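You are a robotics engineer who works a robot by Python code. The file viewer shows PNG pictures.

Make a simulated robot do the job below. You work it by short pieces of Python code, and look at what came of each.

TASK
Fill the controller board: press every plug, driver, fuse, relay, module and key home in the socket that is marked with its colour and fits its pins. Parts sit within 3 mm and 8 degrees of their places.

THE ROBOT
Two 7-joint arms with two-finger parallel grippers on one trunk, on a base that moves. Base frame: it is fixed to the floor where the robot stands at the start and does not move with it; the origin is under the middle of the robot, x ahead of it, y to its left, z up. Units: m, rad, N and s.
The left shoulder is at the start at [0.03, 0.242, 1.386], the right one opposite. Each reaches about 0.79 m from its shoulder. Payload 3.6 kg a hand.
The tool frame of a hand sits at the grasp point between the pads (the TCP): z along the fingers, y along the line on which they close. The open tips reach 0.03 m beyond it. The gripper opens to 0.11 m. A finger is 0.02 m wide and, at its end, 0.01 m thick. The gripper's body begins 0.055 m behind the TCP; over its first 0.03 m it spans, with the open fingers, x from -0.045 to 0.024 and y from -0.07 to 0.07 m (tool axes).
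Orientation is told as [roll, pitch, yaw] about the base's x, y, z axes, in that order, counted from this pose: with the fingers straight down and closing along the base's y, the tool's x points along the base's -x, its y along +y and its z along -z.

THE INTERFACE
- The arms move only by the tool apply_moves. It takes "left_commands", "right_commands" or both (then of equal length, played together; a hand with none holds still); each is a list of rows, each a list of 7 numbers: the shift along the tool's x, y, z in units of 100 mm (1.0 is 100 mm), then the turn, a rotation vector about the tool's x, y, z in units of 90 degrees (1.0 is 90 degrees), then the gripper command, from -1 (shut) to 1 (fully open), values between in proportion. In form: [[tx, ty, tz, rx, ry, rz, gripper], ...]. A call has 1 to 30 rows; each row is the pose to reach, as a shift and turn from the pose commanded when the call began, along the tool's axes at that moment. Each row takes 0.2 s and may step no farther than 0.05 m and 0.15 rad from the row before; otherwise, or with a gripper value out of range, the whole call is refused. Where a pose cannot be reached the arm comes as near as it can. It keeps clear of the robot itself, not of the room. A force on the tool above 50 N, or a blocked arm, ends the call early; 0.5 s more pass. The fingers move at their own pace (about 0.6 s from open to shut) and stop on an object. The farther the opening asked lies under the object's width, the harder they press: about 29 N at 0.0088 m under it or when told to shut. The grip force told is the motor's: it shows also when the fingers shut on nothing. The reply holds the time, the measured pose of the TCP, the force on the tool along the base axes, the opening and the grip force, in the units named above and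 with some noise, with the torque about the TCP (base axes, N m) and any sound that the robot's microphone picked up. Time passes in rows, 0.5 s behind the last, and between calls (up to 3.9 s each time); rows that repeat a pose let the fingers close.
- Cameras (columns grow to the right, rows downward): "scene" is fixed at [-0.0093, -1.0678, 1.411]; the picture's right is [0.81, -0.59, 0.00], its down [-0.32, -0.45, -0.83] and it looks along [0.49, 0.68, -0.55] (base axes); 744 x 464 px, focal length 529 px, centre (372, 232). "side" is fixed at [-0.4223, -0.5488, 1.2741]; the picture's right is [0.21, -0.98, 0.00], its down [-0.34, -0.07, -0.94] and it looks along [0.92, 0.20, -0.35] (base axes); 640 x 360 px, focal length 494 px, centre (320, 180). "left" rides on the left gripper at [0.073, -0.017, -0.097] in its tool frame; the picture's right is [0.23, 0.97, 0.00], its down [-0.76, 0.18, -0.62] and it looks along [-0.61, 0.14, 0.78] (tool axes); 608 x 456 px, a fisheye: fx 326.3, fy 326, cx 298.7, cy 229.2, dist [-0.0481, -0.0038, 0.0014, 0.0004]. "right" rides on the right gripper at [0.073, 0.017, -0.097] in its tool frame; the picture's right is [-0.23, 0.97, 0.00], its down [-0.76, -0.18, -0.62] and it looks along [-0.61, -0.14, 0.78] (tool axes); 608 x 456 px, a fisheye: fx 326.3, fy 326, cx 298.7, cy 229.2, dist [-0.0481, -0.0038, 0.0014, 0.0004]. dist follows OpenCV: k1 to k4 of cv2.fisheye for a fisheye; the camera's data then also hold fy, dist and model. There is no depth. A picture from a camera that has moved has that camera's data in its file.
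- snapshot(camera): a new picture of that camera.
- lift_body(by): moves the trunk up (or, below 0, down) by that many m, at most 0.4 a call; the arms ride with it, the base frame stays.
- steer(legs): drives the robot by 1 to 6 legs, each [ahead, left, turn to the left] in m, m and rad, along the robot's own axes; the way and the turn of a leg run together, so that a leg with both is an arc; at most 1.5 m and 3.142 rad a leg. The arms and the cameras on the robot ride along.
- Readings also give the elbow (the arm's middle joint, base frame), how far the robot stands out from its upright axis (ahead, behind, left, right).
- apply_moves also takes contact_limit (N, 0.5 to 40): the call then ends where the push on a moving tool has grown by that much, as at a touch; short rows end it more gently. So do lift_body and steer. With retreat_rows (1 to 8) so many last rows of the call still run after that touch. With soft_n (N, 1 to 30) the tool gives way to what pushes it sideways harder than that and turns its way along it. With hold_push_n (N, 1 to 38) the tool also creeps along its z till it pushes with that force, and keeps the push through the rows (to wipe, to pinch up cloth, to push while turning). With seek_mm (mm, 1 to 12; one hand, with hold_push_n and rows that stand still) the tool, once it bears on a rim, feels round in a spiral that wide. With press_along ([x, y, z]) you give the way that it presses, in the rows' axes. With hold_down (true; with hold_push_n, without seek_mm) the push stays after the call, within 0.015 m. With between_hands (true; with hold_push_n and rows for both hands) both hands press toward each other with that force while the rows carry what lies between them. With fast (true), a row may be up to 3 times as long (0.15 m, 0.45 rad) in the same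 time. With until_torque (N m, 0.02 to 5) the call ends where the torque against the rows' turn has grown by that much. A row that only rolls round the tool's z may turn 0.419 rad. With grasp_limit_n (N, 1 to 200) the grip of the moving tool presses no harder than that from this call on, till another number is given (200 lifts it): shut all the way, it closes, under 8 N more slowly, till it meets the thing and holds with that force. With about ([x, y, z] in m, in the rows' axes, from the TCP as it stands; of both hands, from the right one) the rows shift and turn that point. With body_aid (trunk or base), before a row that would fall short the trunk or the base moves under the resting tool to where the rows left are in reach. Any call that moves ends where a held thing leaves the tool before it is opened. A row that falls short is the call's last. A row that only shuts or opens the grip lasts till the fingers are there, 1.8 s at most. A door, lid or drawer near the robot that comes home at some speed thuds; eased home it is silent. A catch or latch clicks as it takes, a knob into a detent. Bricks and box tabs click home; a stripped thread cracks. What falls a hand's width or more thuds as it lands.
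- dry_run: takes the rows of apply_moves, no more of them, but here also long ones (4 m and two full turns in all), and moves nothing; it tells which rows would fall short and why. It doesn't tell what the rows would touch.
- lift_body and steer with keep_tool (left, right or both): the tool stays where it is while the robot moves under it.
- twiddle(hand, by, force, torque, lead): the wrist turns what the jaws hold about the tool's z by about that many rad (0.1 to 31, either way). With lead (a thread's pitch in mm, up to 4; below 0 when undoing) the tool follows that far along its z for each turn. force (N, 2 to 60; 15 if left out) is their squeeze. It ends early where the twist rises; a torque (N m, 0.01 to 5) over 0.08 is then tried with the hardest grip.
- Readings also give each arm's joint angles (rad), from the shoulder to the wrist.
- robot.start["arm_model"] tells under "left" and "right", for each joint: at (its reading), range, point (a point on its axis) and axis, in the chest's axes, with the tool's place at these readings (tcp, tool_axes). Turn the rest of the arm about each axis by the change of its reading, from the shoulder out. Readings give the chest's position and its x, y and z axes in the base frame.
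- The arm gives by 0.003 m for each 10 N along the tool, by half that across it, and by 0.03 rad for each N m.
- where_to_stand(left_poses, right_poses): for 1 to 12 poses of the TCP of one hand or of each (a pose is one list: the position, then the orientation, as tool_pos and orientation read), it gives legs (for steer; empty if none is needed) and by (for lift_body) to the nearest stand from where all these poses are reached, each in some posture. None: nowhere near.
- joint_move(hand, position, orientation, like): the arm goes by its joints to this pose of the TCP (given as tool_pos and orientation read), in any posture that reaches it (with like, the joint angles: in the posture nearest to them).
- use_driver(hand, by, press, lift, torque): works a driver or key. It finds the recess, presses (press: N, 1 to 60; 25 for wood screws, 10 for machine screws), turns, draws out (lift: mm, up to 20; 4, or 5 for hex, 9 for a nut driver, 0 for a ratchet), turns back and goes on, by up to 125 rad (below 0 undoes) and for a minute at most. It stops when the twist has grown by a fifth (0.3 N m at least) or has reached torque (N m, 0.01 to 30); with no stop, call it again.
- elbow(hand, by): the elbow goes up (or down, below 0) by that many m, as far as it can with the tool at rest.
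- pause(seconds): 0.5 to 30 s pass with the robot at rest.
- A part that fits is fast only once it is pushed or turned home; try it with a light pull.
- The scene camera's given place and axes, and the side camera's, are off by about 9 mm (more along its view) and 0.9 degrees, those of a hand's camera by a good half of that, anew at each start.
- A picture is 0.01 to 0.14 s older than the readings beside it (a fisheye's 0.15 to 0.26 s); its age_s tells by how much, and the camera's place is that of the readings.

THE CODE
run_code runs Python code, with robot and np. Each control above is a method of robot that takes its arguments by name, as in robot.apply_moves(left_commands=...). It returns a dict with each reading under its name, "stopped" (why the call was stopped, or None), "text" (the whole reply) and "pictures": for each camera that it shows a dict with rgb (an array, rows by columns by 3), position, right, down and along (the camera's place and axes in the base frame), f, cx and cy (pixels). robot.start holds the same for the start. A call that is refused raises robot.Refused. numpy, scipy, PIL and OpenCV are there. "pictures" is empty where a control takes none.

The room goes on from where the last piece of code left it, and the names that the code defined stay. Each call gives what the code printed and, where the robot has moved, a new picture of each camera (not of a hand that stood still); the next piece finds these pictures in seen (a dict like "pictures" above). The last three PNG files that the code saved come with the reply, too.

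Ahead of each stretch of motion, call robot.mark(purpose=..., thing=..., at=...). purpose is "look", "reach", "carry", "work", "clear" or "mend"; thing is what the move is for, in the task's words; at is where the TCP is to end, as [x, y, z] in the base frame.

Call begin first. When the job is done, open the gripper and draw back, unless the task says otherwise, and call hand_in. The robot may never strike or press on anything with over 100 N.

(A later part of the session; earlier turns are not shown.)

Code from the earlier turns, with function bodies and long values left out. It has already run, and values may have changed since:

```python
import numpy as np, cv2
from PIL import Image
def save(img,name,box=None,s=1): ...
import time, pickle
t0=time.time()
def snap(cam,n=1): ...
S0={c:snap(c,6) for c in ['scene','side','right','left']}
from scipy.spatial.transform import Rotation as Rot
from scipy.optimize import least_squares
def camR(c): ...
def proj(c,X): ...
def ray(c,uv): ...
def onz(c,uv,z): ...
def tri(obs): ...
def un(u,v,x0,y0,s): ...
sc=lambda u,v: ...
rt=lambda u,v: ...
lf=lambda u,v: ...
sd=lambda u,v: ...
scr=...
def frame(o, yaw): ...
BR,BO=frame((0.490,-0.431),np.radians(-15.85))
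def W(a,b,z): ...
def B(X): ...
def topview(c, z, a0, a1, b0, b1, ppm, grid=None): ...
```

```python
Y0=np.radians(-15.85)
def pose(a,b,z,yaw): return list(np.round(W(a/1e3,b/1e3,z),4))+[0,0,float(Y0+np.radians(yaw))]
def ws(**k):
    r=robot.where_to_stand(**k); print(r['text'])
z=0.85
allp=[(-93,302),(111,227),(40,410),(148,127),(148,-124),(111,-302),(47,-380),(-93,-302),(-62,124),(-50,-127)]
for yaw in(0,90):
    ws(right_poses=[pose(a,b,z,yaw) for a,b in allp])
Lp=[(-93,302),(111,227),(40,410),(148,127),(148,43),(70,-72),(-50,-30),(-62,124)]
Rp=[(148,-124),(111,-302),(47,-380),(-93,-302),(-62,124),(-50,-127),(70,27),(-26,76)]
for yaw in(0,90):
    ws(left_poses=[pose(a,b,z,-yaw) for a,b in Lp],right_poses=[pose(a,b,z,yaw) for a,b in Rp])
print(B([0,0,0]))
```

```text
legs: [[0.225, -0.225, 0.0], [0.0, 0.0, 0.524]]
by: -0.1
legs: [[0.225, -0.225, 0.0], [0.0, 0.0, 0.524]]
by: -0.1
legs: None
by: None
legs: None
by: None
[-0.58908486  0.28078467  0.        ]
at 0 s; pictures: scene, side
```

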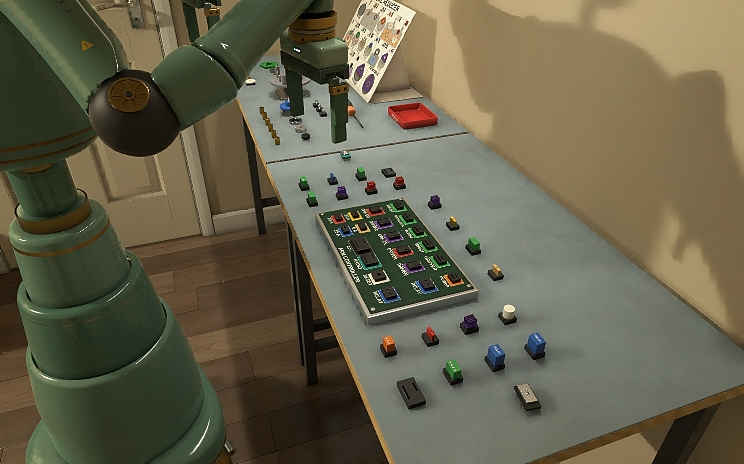

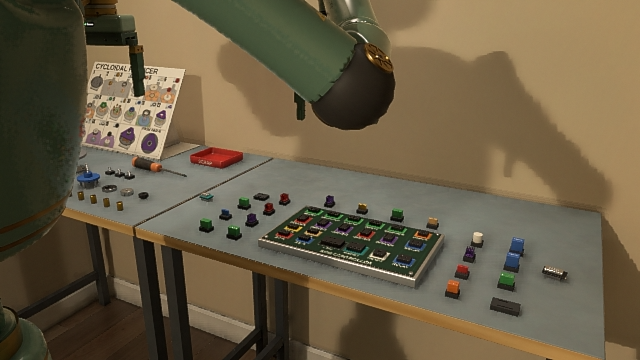

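```python
im=cv2.resize(S0['scene']['rgb'],None,fx=2,fy=2)
th=np.linspace(0,2*np.pi,80)
for z,r in[(0.8,0.10),(0.8,0.15),(0.6,0.15),(0.4,0.2),(0.25,0.27),(1.0,0.12)]:
    uv=proj(S0['scene'],np.stack([r*np.cos(th),r*np.sin(th),z+0*th],-1))*2
    cv2.polylines(im,[uv.astype(np.int32)],True,(255,255,0),1); cv2.putText(im,f'{z},{r}',tuple(uv[0].astype(int)),0,.5,(255,255,0))
Image.fromarray(im).save('a.png')
AM=robot.start['arm_model']
def fk(hand,q):
    m=AM[hand]; R=np.eye(3); t=np.zeros(3); pts=[];axs=[]
    for i in range(7):
        p=np.array(m['point'][i]); ax=np.array(m['axis'][i]); ax=ax/np.linalg.norm(ax)
        pts.append(R@p+t); axs.append(R@ax)
        Ri=Rot.from_rotvec(ax*(q[i]-m['at'][i])).as_matrix(); t=R@(p-Ri@p)+t; R=R@Ri
    return R@np.array(m['tcp'])+t, R@np.array(m['tool_axes']).T, np.array(pts),np.array(axs)
R00=np.diag([-1.,1,-1])
def Rof(o): return Rot.from_euler('xyz',o).as_matrix()@R00
CH=np.array(robot.start['chest axes']).T; CP=np.array(robot.start['chest position'])
for h in('left','right'):
    p,R,pts,_=fk(h,robot.start[h+'_joint angles']); print(h,CH@p+CP,np.round(CH@R,3),np.linalg.norm(pts[3]-pts[1]),np.linalg.norm(pts[5]-pts[3]))
def ik(hand,p,R,q0):
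    m=AM[hand]; lo,hi=np.array(m['range']).T; q=np.array(q0,float)
    for it in range(60):
        pp,RR,pts,axs=fk(hand,q); e=np.r_[p-pp,0.2*Rot.from_matrix(R@RR.T).as_rotvec()]
        if np.linalg.norm(e)<1e-4: break
        J=np.vstack([np.cross(axs,pp-pts).T,0.2*axs.T]); n=np.linalg.norm(e); e=e*min(1,0.05/n)
        q=np.clip(q+J.T@np.linalg.solve(J@J.T+1e-4*np.eye(6),e),lo+.03,hi-.03)
    return q,np.linalg.norm(e)
def test(hand,ra,rb,head,dz,pts,yaw,z=0.86):
    Rr=Rot.from_euler('z',Y0+np.radians(head)).as_matrix(); o=W(ra,rb,0.); Rc=Rr@CH; pc=o+Rr@CP+[0,0,dz]
    out=[]
    for a,b in pts:
        P_=pose(a,b,z,yaw); q,e=ik(hand,Rc.T@(np.array(P_[:3])-pc),Rc.T@Rof(P_[3:]),AM[hand]['at'])
        out.append((a,b,'ok' if e<2e-4 else 'NO',round(q[3],2)))
    return out
for ra,rb,head,dz in[(-.40,.2,15.85,-.25),(-.38,.2,15.85,-.25),(-.40,.2,30,-.25)]:
    print(ra,rb,head,dz,test('right',ra,rb,head,dz,allp,90))
for ra,rb,head,dz in[(-.42,0,0,-.25),(-.40,0,0,-.2)]:
    print(ra,rb,head,dz,test('right',ra,rb,head,dz,Rp,90)); print('   ',test('left',ra,rb,head,dz,Lp,-90))
```

```text
left [ 0.34769935 -0.01593033  1.14886297] [[-1.    -0.     0.001]
 [-0.     1.    -0.001]
 [-0.001 -0.001 -1.   ]] 0.3133392429338896 0.28941169595592003
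right [ 0.35755705 -0.41901818  1.12033743] [[-1.    -0.    -0.002]
 [-0.     1.     0.001]
 [ 0.002  0.001 -1.   ]] 0.3133788448888415 0.28954630442792706
-0.4 0.2 15.85 -0.25 [(-93, 302, 'ok', np.float64(1.89)), (111, 227, 'ok', np.float64(1.42)), (40, 410, 'ok', np.float64(0.94)), (148, 127, 'ok', np.float64(1.46)), (148, -124, 'ok', np.float64(1.54)), (111, -302, 'ok', np.float64(1.34)), (47, -380, 'ok', np.float64(1.34)), (-93, -302, 'ok', np.float64(2.06)), (-62, 124, 'NO', np.float64(2.31)), (-50, -127, 'NO', np.float64(2.34))]
-0.38 0.2 15.85 -0.25 [(-93, 302, 'ok', np.float64(1.93)), (111, 227, 'ok', np.float64(1.51)), (40, 410, 'ok', np.float64(1.04)), (148, 127, 'ok', np.float64(1.57)), (148, -124, 'ok', np.float64(1.64)), (111, -302, 'ok', np.float64(1.44)), (47, -380, 'ok', np.float64(1.42)), (-93, -302, 'NO', np.float64(2.11)), (-62, 124, 'NO', np.float64(2.37)), (-50, -127, 'NO', np.float64(2.41))]
-0.4 0.2 30 -0.25 [(-93, 302, 'NO', np.float64(2.11)), (111, 227, 'ok', np.float64(1.73)), (40, 410, 'ok', np.float64(1.34)), (148, 127, 'ok', np.float64(1.76)), (148, -124, 'ok', np.float64(1.75)), (111, -302, 'ok', np.float64(1.48)), (47, -380, 'ok', np.float64(1.41)), (-93, -302, 'ok', np.float64(2.07)), (-62, 124, 'NO', np.float64(2.48)), (-50, -127, 'NO', np.float64(2.46))]
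-0.42 0 0 -0.25 [(148, -124, 'ok', np.float64(0.97)), (111, -302, 'ok', np.float64(1.31)), (47, -380, 'ok', np.float64(1.57)), (-93, -302, 'NO', np.float64(2.24)), (-62, 124, 'ok', np.float64(1.38)), (-50, -127, 'ok', np.float64(2.02)), (70, 27, 'ok', np.float64(1.12)), (-26, 76, 'ok', np.float64(1.43))]
    [(-93, 302, 'ok', np.float64(2.24)), (111, 227, 'ok', np.float64(1.33)), (40, 410, 'ok', np.float64(1.55)), (148, 127, 'ok', np.float64(0.98)), (148, 43, 'ok', np.float64(0.75)), (70, -72, 'ok', np.float64(0.93)), (-50, -30, 'ok', np.float64(1.69)), (-62, 124, 'ok', np.float64(2.06))]
-0.4 0 0 -0.2 [(148, -124, 'ok', np.float64(1.05)), (111, -302, 'ok', np.float64(1.36)), (47, -380, 'ok', np.float64(1.6)), (-93, -302, 'ok', np.float64(2.24)), (-62, 124, 'ok', np.float64(1.39)), (-50, -127, 'ok', np.float64(2.03)), (70, 27, 'ok', np.float64(1.16)), (-26, 76, 'ok', np.float64(1.45))]
    [(-93, 302, 'ok', np.float64(2.24)), (111, 227, 'ok', np.float64(1.38)), (40, 410, 'ok', np.float64(1.58)), (148, 127, 'ok', np.float64(1.06)), (148, 43, 'ok', np.float64(0.85)), (70, -72, 'ok', np.float64(0.98)), (-50, -30, 'ok', np.float64(1.7)), (-62, 124, 'ok', np.float64(2.07))]
at 0 s; pictures: a.png
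```

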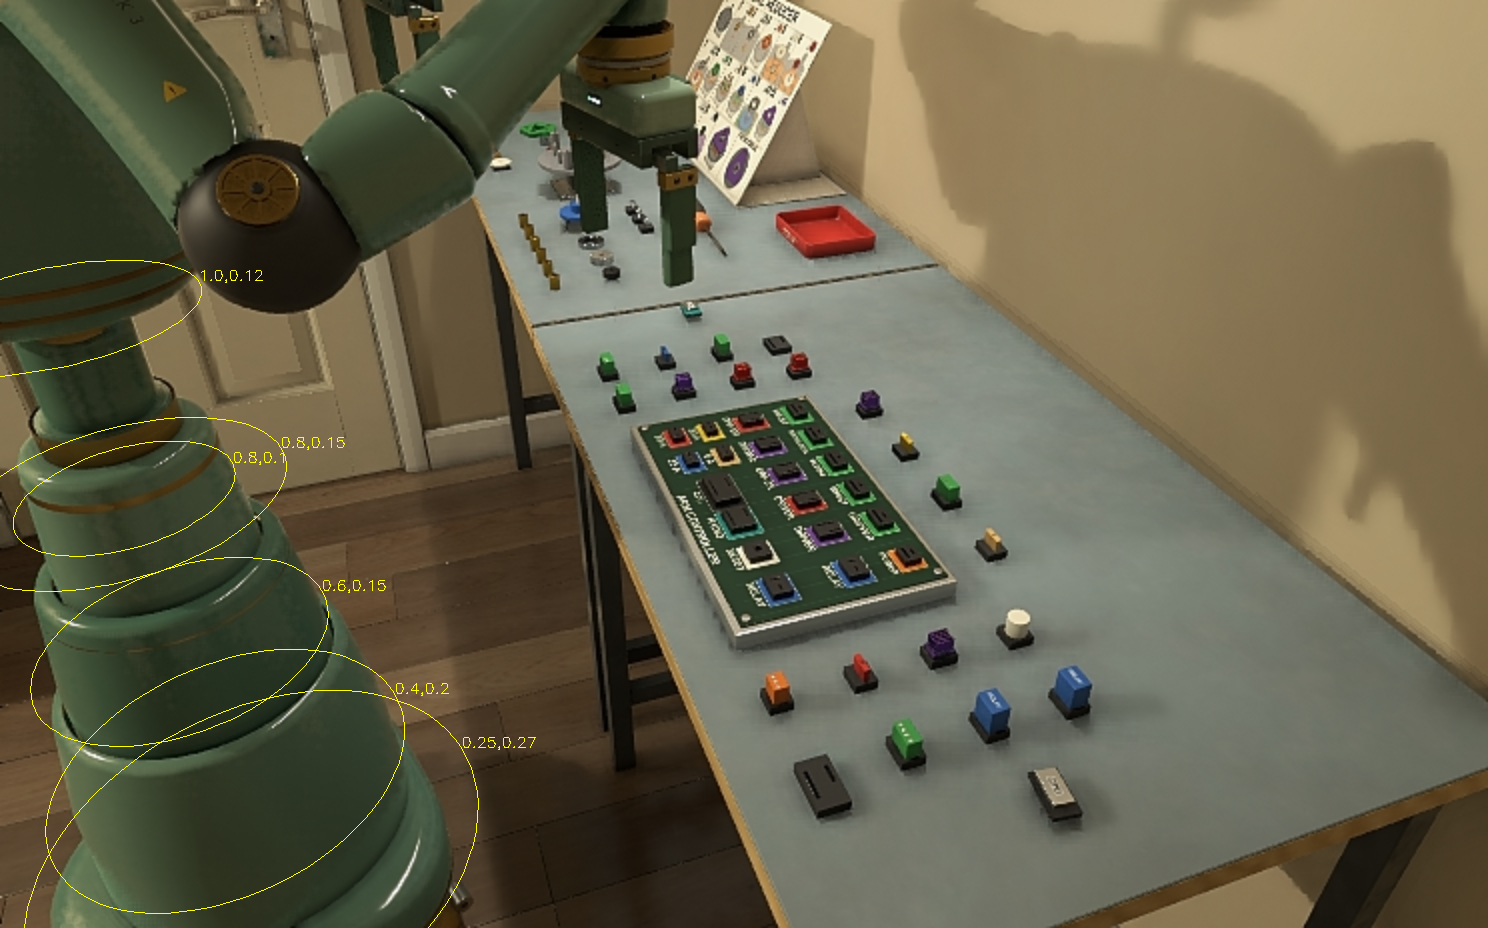

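```python
VIEWS=[]
def keep(tag,r,n=4,cam='right'):
    q=snap(cam,n); q['tag']=tag; q['hand']=cam
    q['tcp']=np.array(r[cam+'_tool_pos']); q['ori']=np.array(r[cam+'_orientation']); q['open']=r[cam+'_opening']
    VIEWS.append(q); pickle.dump(q,open('view_%03d.pkl'%(len(VIEWS)-1),'wb')); return q
q=S0['right']; q.update(tag='start',hand='right',tcp=np.array(robot.start['right_tool_pos']),ori=np.array(robot.start['right_orientation']),open=.11); VIEWS.append(q)
d=W(-0.42,0.235,0.); print(d)
robot.mark(purpose='reach',thing='controller board and its parts',at=[0.3586+d[0],-0.4177+d[1],0.941])
r=robot.steer(legs=[[float(d[0]),float(d[1]),0.0]]); print(r['text'])
keep('steered',r)
if not r['stopped']:
    r=robot.lift_body(by=-0.18); print(r['text'])
    keep('lowered',r)
save(VIEWS[-2]['rgb'],'a.png',None,2.5); save(VIEWS[-1]['rgb'],'b.png',None,2.5)
```

```text
[ 0.15015155 -0.09022436  0.        ]
t: 2.1
left_tool_pos: [0.4959, -0.1052, 1.1477]
left_orientation: [0.001, 0.003, -0.002]
left_contact_force: [0.2, 0.7, -0.1]
left_ft_torque: [0.0, 0.02, 0.01]
left_opening: 0.1099
left_grip_force: 0.0
left_joint angles: [1.55, 0.194, -1.67, 1.836, 2.051, -1.782, 2.203]
left_elbow: [0.488, 0.1858, 1.3707]
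right_tool_pos: [0.507, -0.5088, 1.1206]
right_orientation: [0.002, 0.002, 0.001]
right_contact_force: [0.5, 0.3, 0.0]
right_ft_torque: [-0.02, 0.02, 0.0]
right_opening: 0.11
right_grip_force: 0.1
right_joint angles: [0.237, 0.846, 0.037, 1.974, 2.81, 2.861, 2.159]
right_elbow: [0.2474, -0.5657, 1.1896]
trunk travel left (down, up): [-0.5, 0.263]
robot x, y, heading: [0.1484, -0.0886, -0.005]
stands out: [0.419, 0.313, 0.327, 0.551]
chest position: [0.1582, -0.0894, 1.3849]
chest axes: [[0.9996, 0.0, -0.0292], [0.0, 1.0, 0.0005], [0.0292, -0.0005, 0.9996]]
t: 4.8
left_tool_pos: [0.4945, -0.1042, 0.9681]
left_orientation: [0.0, 0.001, -0.002]
left_contact_force: [0.5, 0.3, 0.5]
left_ft_torque: [0.03, -0.01, 0.02]
left_opening: 0.1099
left_grip_force: 0.1
left_joint angles: [1.96, 0.113, -1.955, 1.963, 2.072, -1.36, 2.159]
left_elbow: [0.5193, 0.162, 1.2725]
right_tool_pos: [0.5042, -0.5075, 0.9392]
right_orientation: [0.0, 0.0, 0.001]
right_contact_force: [0.0, -0.7, 0.9]
right_ft_torque: [0.01, -0.01, -0.02]
right_opening: 0.11
right_grip_force: 0.0
right_joint angles: [0.171, 0.874, 0.164, 2.107, 2.864, 2.857, 2.199]
right_elbow: [0.2499, -0.5743, 1.01]
trunk travel left (down, up): [-0.32, 0.443]
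robot x, y, heading: [0.1479, -0.0884, -0.005]
stands out: [0.435, 0.312, 0.319, 0.56]
chest position: [0.1939, -0.0897, 1.2047]
chest axes: [[0.9914, -0.0001, -0.1309], [0.0002, 1.0, 0.0003], [0.1309, -0.0003, 0.9914]]
at 5 s; pictures: scene, right, left, side, a.png, b.png
```

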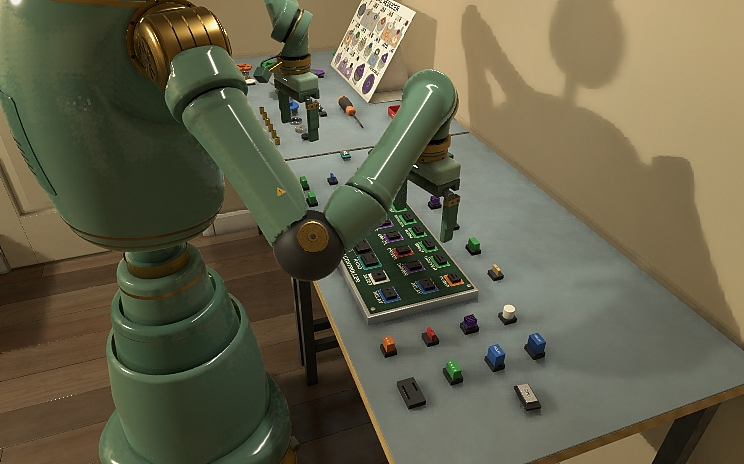

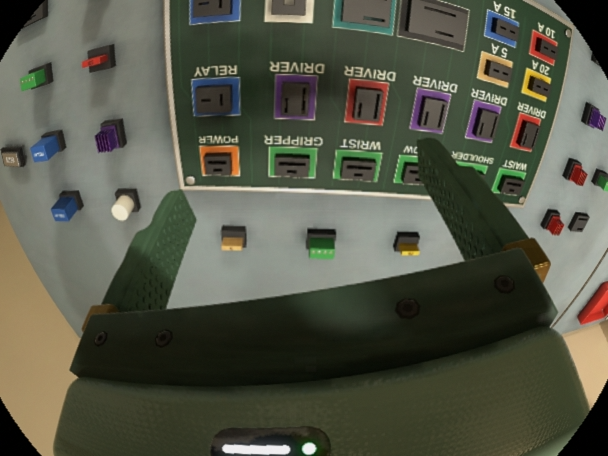

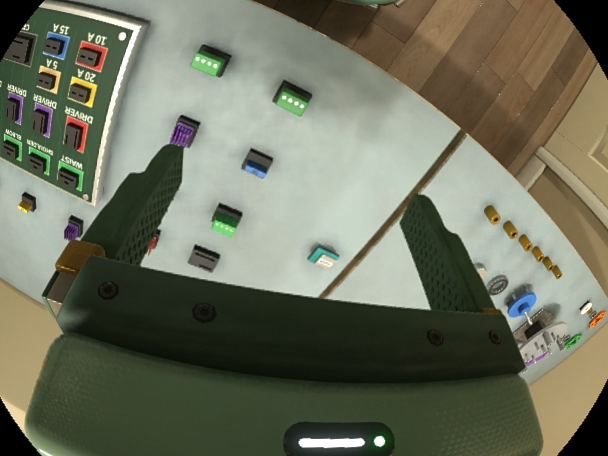

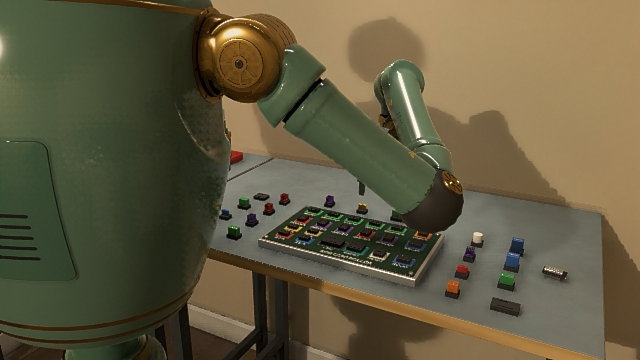

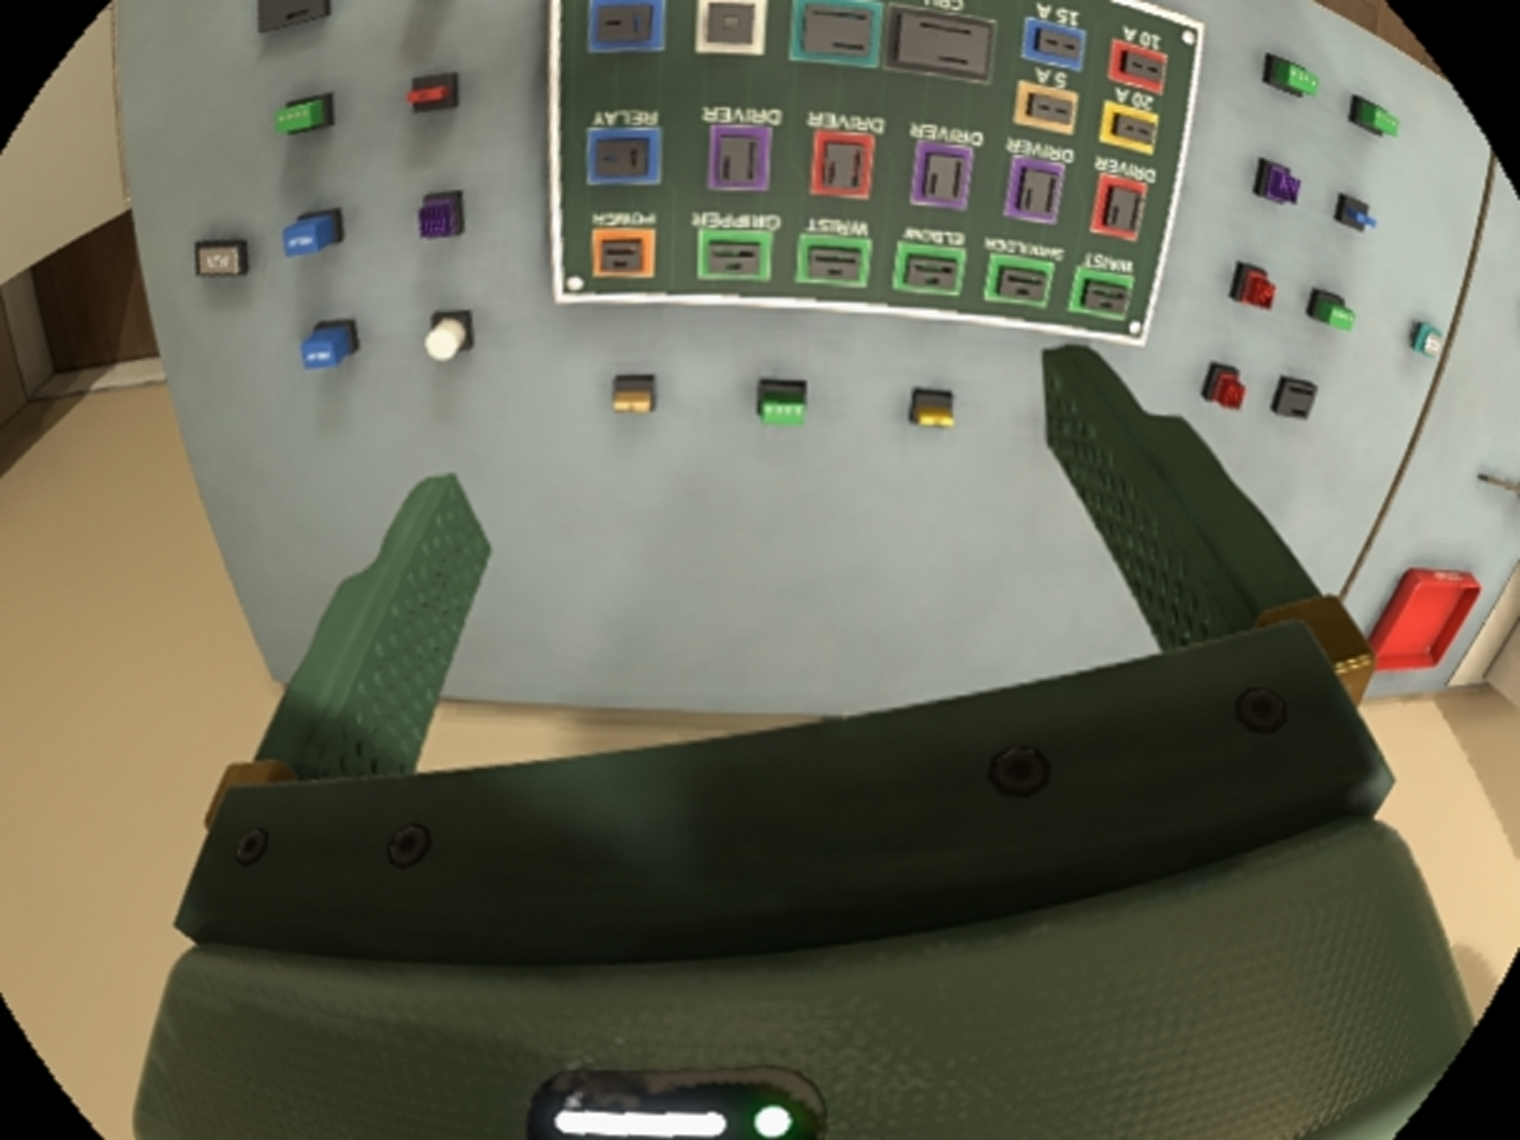

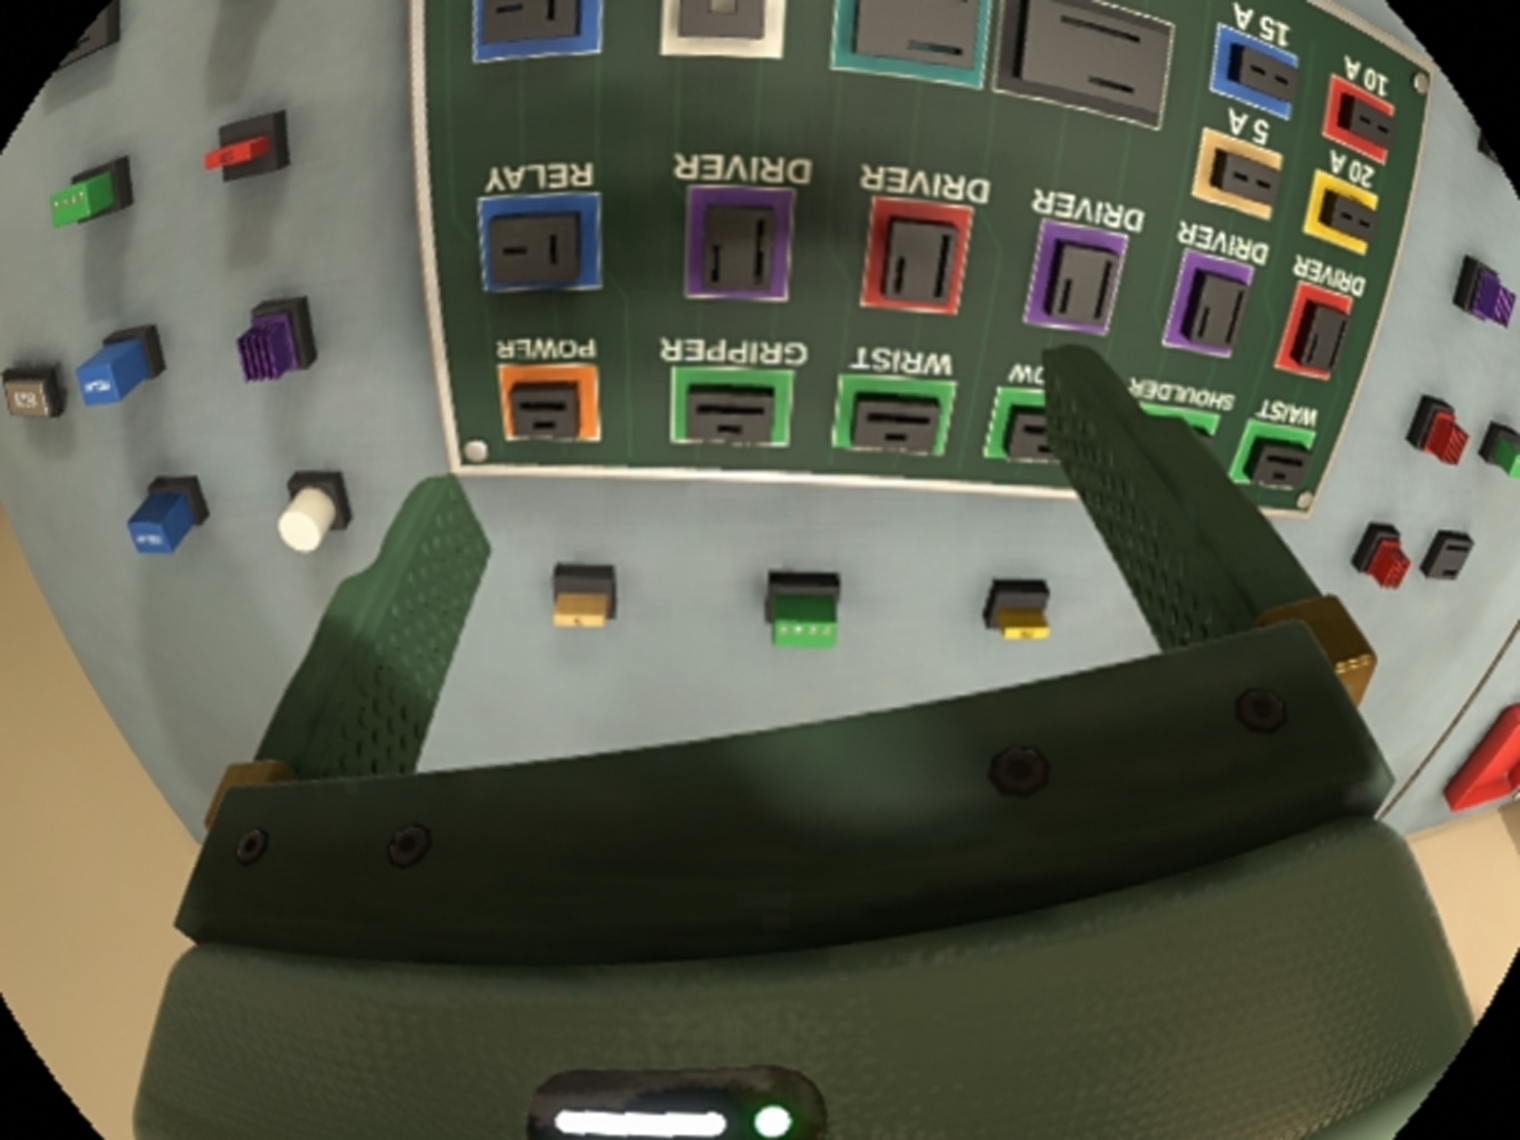

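```python
rl=r
keep('lowered',r,cam='left')
for v in VIEWS:
    Rt=Rof(v['ori']); print(v['tag'],v['hand'],np.round(Rt.T@(v['position']-v['tcp']),4),np.round(camR(v)@Rt,4).tolist())
Image.fromarray(topview(VIEWS[2],0.823,-.08,.11,-.17,.17,5000,.01)).save('a.png')
Image.fromarray(topview(VIEWS[1],0.823,-.10,.11,-.17,.17,5000,.01)).save('b.png')
save(VIEWS[3]['rgb'],'c.png',(150,30,360,290),5)
```

```text
start right [ 0.0736  0.0181 -0.0988] [[-0.2269, 0.9739, -0.0001], [-0.7626, -0.1778, -0.6219], [-0.6057, -0.141, 0.7831]]
steered right [ 0.0742  0.0197 -0.0978] [[-0.2263, 0.9741, 0.0009], [-0.7623, -0.1766, -0.6227], [-0.6064, -0.1416, 0.7824]]
lowered right [ 0.0739  0.019  -0.0984] [[-0.2282, 0.9736, 0.0018], [-0.762, -0.1775, -0.6228], [-0.6061, -0.1435, 0.7824]]
lowered left [ 0.075  -0.0155 -0.0976] [[0.2281, 0.9736, 0.0], [-0.7615, 0.1784, -0.6231], [-0.6067, 0.1421, 0.7822]]
at 5 s; pictures: a.png, b.png, c.png
```

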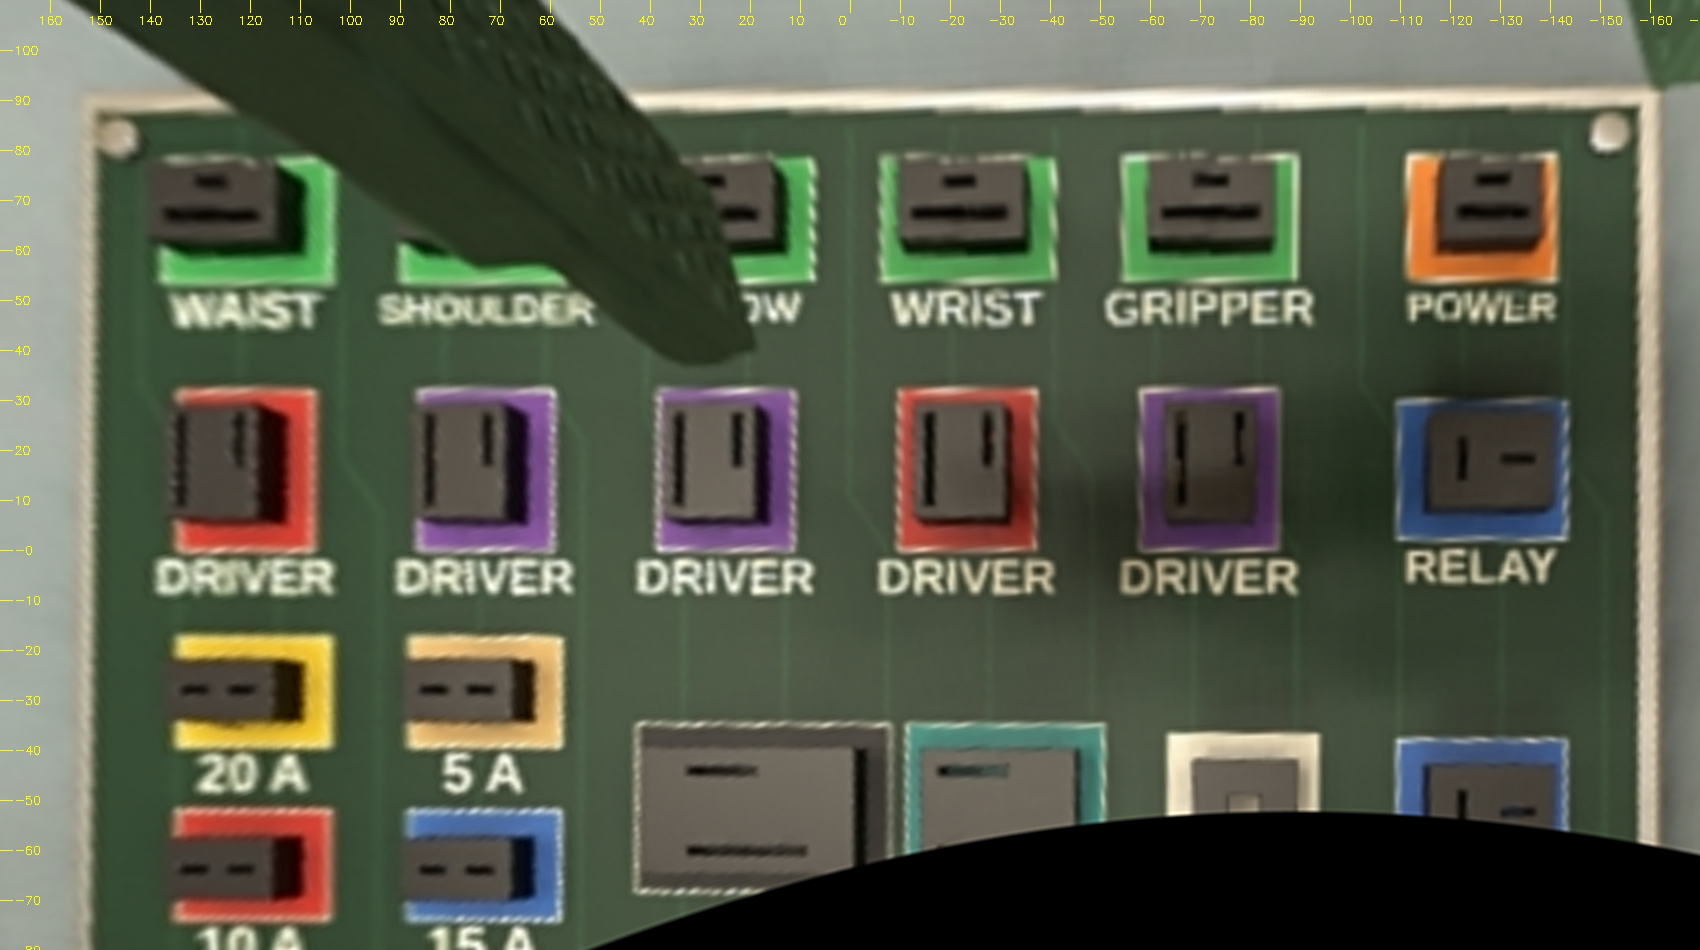

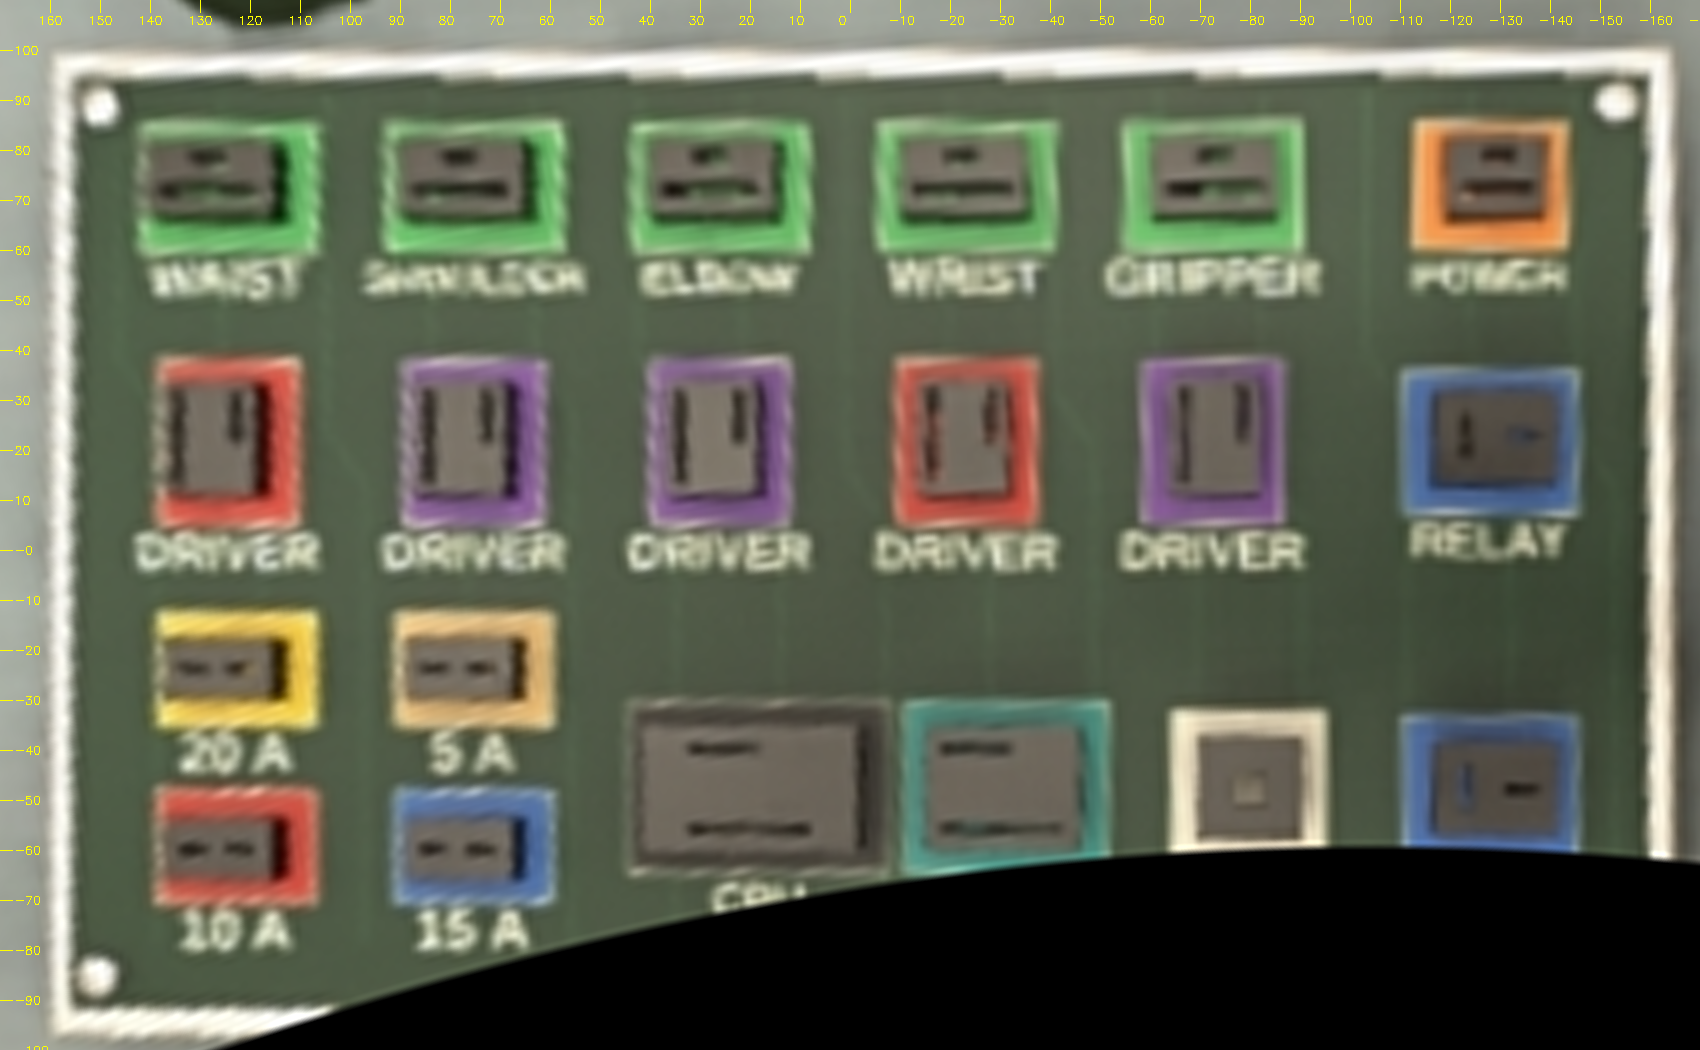

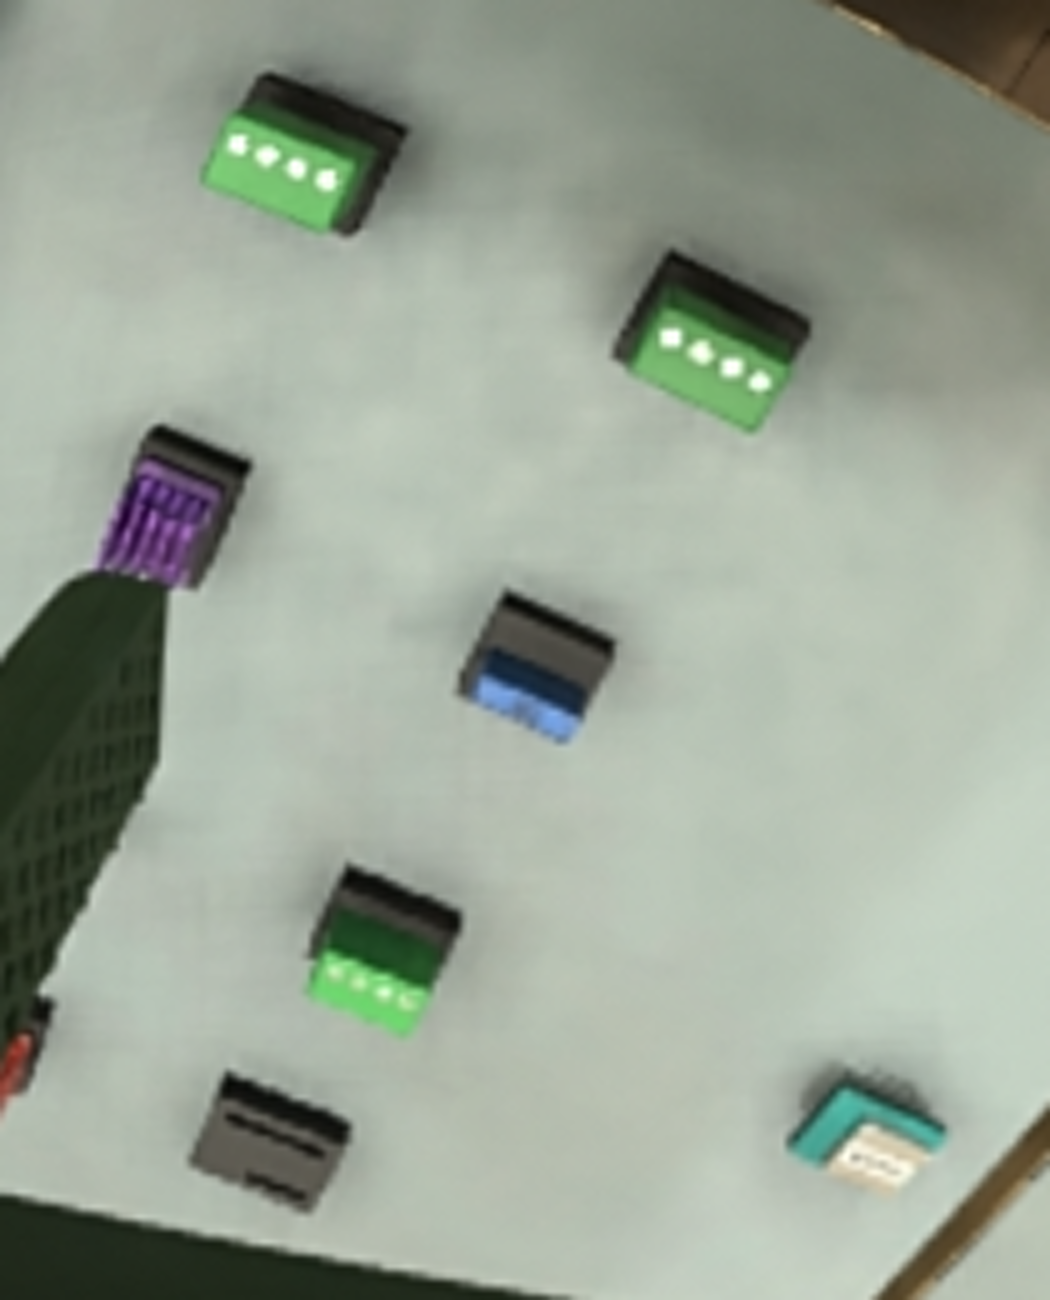

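```python
def corners(r,a1,b1,ppm):
    x0,x1,y0,y1=r; return np.array([[a1-y/ppm,b1-x/ppm] for x,y in[(x0,y0),(x1,y0),(x1,y1),(x0,y1)]])
m2=dict(WAIST=(159,335,157,283),WRIST=(880,1056,157,283),GRIPPER=(1123,1298,155,283),POWER=(1407,1557,155,281),D1=(176,317,389,550),D2=(417,555,389,550),D3=(657,796,389,550),D4=(897,1037,389,550),D5=(1140,1280,389,550),RELAY1=(1397,1567,399,540),F20=(176,334,636,748),F5=(406,563,636,748),F10=(174,333,809,920),F15=(405,563,809,920),CPU=(636,891,724,892))
m1=dict(WAIST=(139,320,122,253),POWER=(1414,1568,120,250),F10=(156,318,789,905),RELAY1=(1402,1579,368,515),CPU=(629,890,701,875))
m0=dict(POWER=(1063,1127,277,331),F10=(560,626,547,592),WAIST=(553,627,279,332),CPU=(749,855,511,580),RELAY1=(1059,1131,377,437))
def pix(v,r,a1,b1,ppm):
    c=corners(r,a1,b1,ppm)/1e3; return proj(v,W(c[:,0],c[:,1],0.823))
obs={0:{k:pix(VIEWS[0],r,220,420,2) for k,r in m0.items()},1:{k:pix(VIEWS[1],r,110,170,5) for k,r in m1.items()},2:{k:pix(VIEWS[2],r,110,170,5) for k,r in m2.items()}}
def corr(v,he):
    c=dict(v); R=camR(v); R2=Rot.from_rotvec(he[3:]).as_matrix()@R
    c['position']=v['position']+R.T@he[:3]; c['right'],c['down'],c['along']=R2; return c
def res(x):
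    out=[]; cs=[corr(VIEWS[i],x[:6]) for i in range(3)]
    for k in m2:
        X=onz(cs[2],obs[2][k],x[6])
        for i in(0,1):
            if k in obs[i]: out.append((proj(cs[i],X)-obs[i][k]).ravel()/0.3)
    out.append(x[:3]/0.003); out.append(x[3:6]/0.006)
    return np.concatenate(out)
s=least_squares(res,np.r_[np.zeros(6),0.81],x_scale=1e-3); print(np.round(s.x*1e3,2),np.std(s.fun[:-6])*.3)
c2=corr(VIEWS[2],s.x[:6])
for k in m2:
    X=B(onz(c2,obs[2][k],s.x[6]))*1e3; print(k,np.round(X.mean(0),1),np.round([(X[0,0]+X[1,0]-X[2,0]-X[3,0])/2,(X[0,1]+X[3,1]-X[1,1]-X[2,1])/2],1))
HE0=s.x.copy()
Image.fromarray(topview(corr(VIEWS[1],s.x[:6]),s.x[6],-.12,.19,-.42,.0,4000,.01)).save('a.png')
Image.fromarray(topview(corr(VIEWS[1],s.x[:6]),s.x[6],-.12,.19,0,.44,4000,.01)).save('b.png')
```

```text
[  2.51  -1.79   2.89 -17.14  -7.7    3.86 808.26] 0.7074212308430632
WAIST [ 65.8 133.6 808.3] [26.2 36.9]
WRIST [ 66.8 -17.4 808.3] [26.1 36.8]
GRIPPER [ 67.3 -68.1 808.3] [26.5 36.5]
POWER [  67.9 -124.7  808.3] [26.1 31.3]
D1 [ 13.8 134.1 808.3] [33.7 29.7]
D2 [ 14.2  83.7 808.3] [33.7 29. ]
D3 [ 14.5  33.1 808.3] [33.6 29.2]
D4 [ 14.9 -17.4 808.3] [33.6 29.4]
D5 [ 15.2 -68.4 808.3] [33.6 29.3]
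RELAY1 [  15.6 -125.4  808.3] [29.4 35.6]
F20 [-32.9 132.7 808.3] [23.6 33.4]
F5 [-32.5  84.2 808.3] [23.6 33.2]
F10 [-69.3 133.3 808.3] [23.5 33.7]
F15 [-68.9  84.4 808.3] [23.5 33.5]
CPU [-56.5  25.3 808.3] [35.5 53.9]
at 5 s; pictures: a.png, b.png
```

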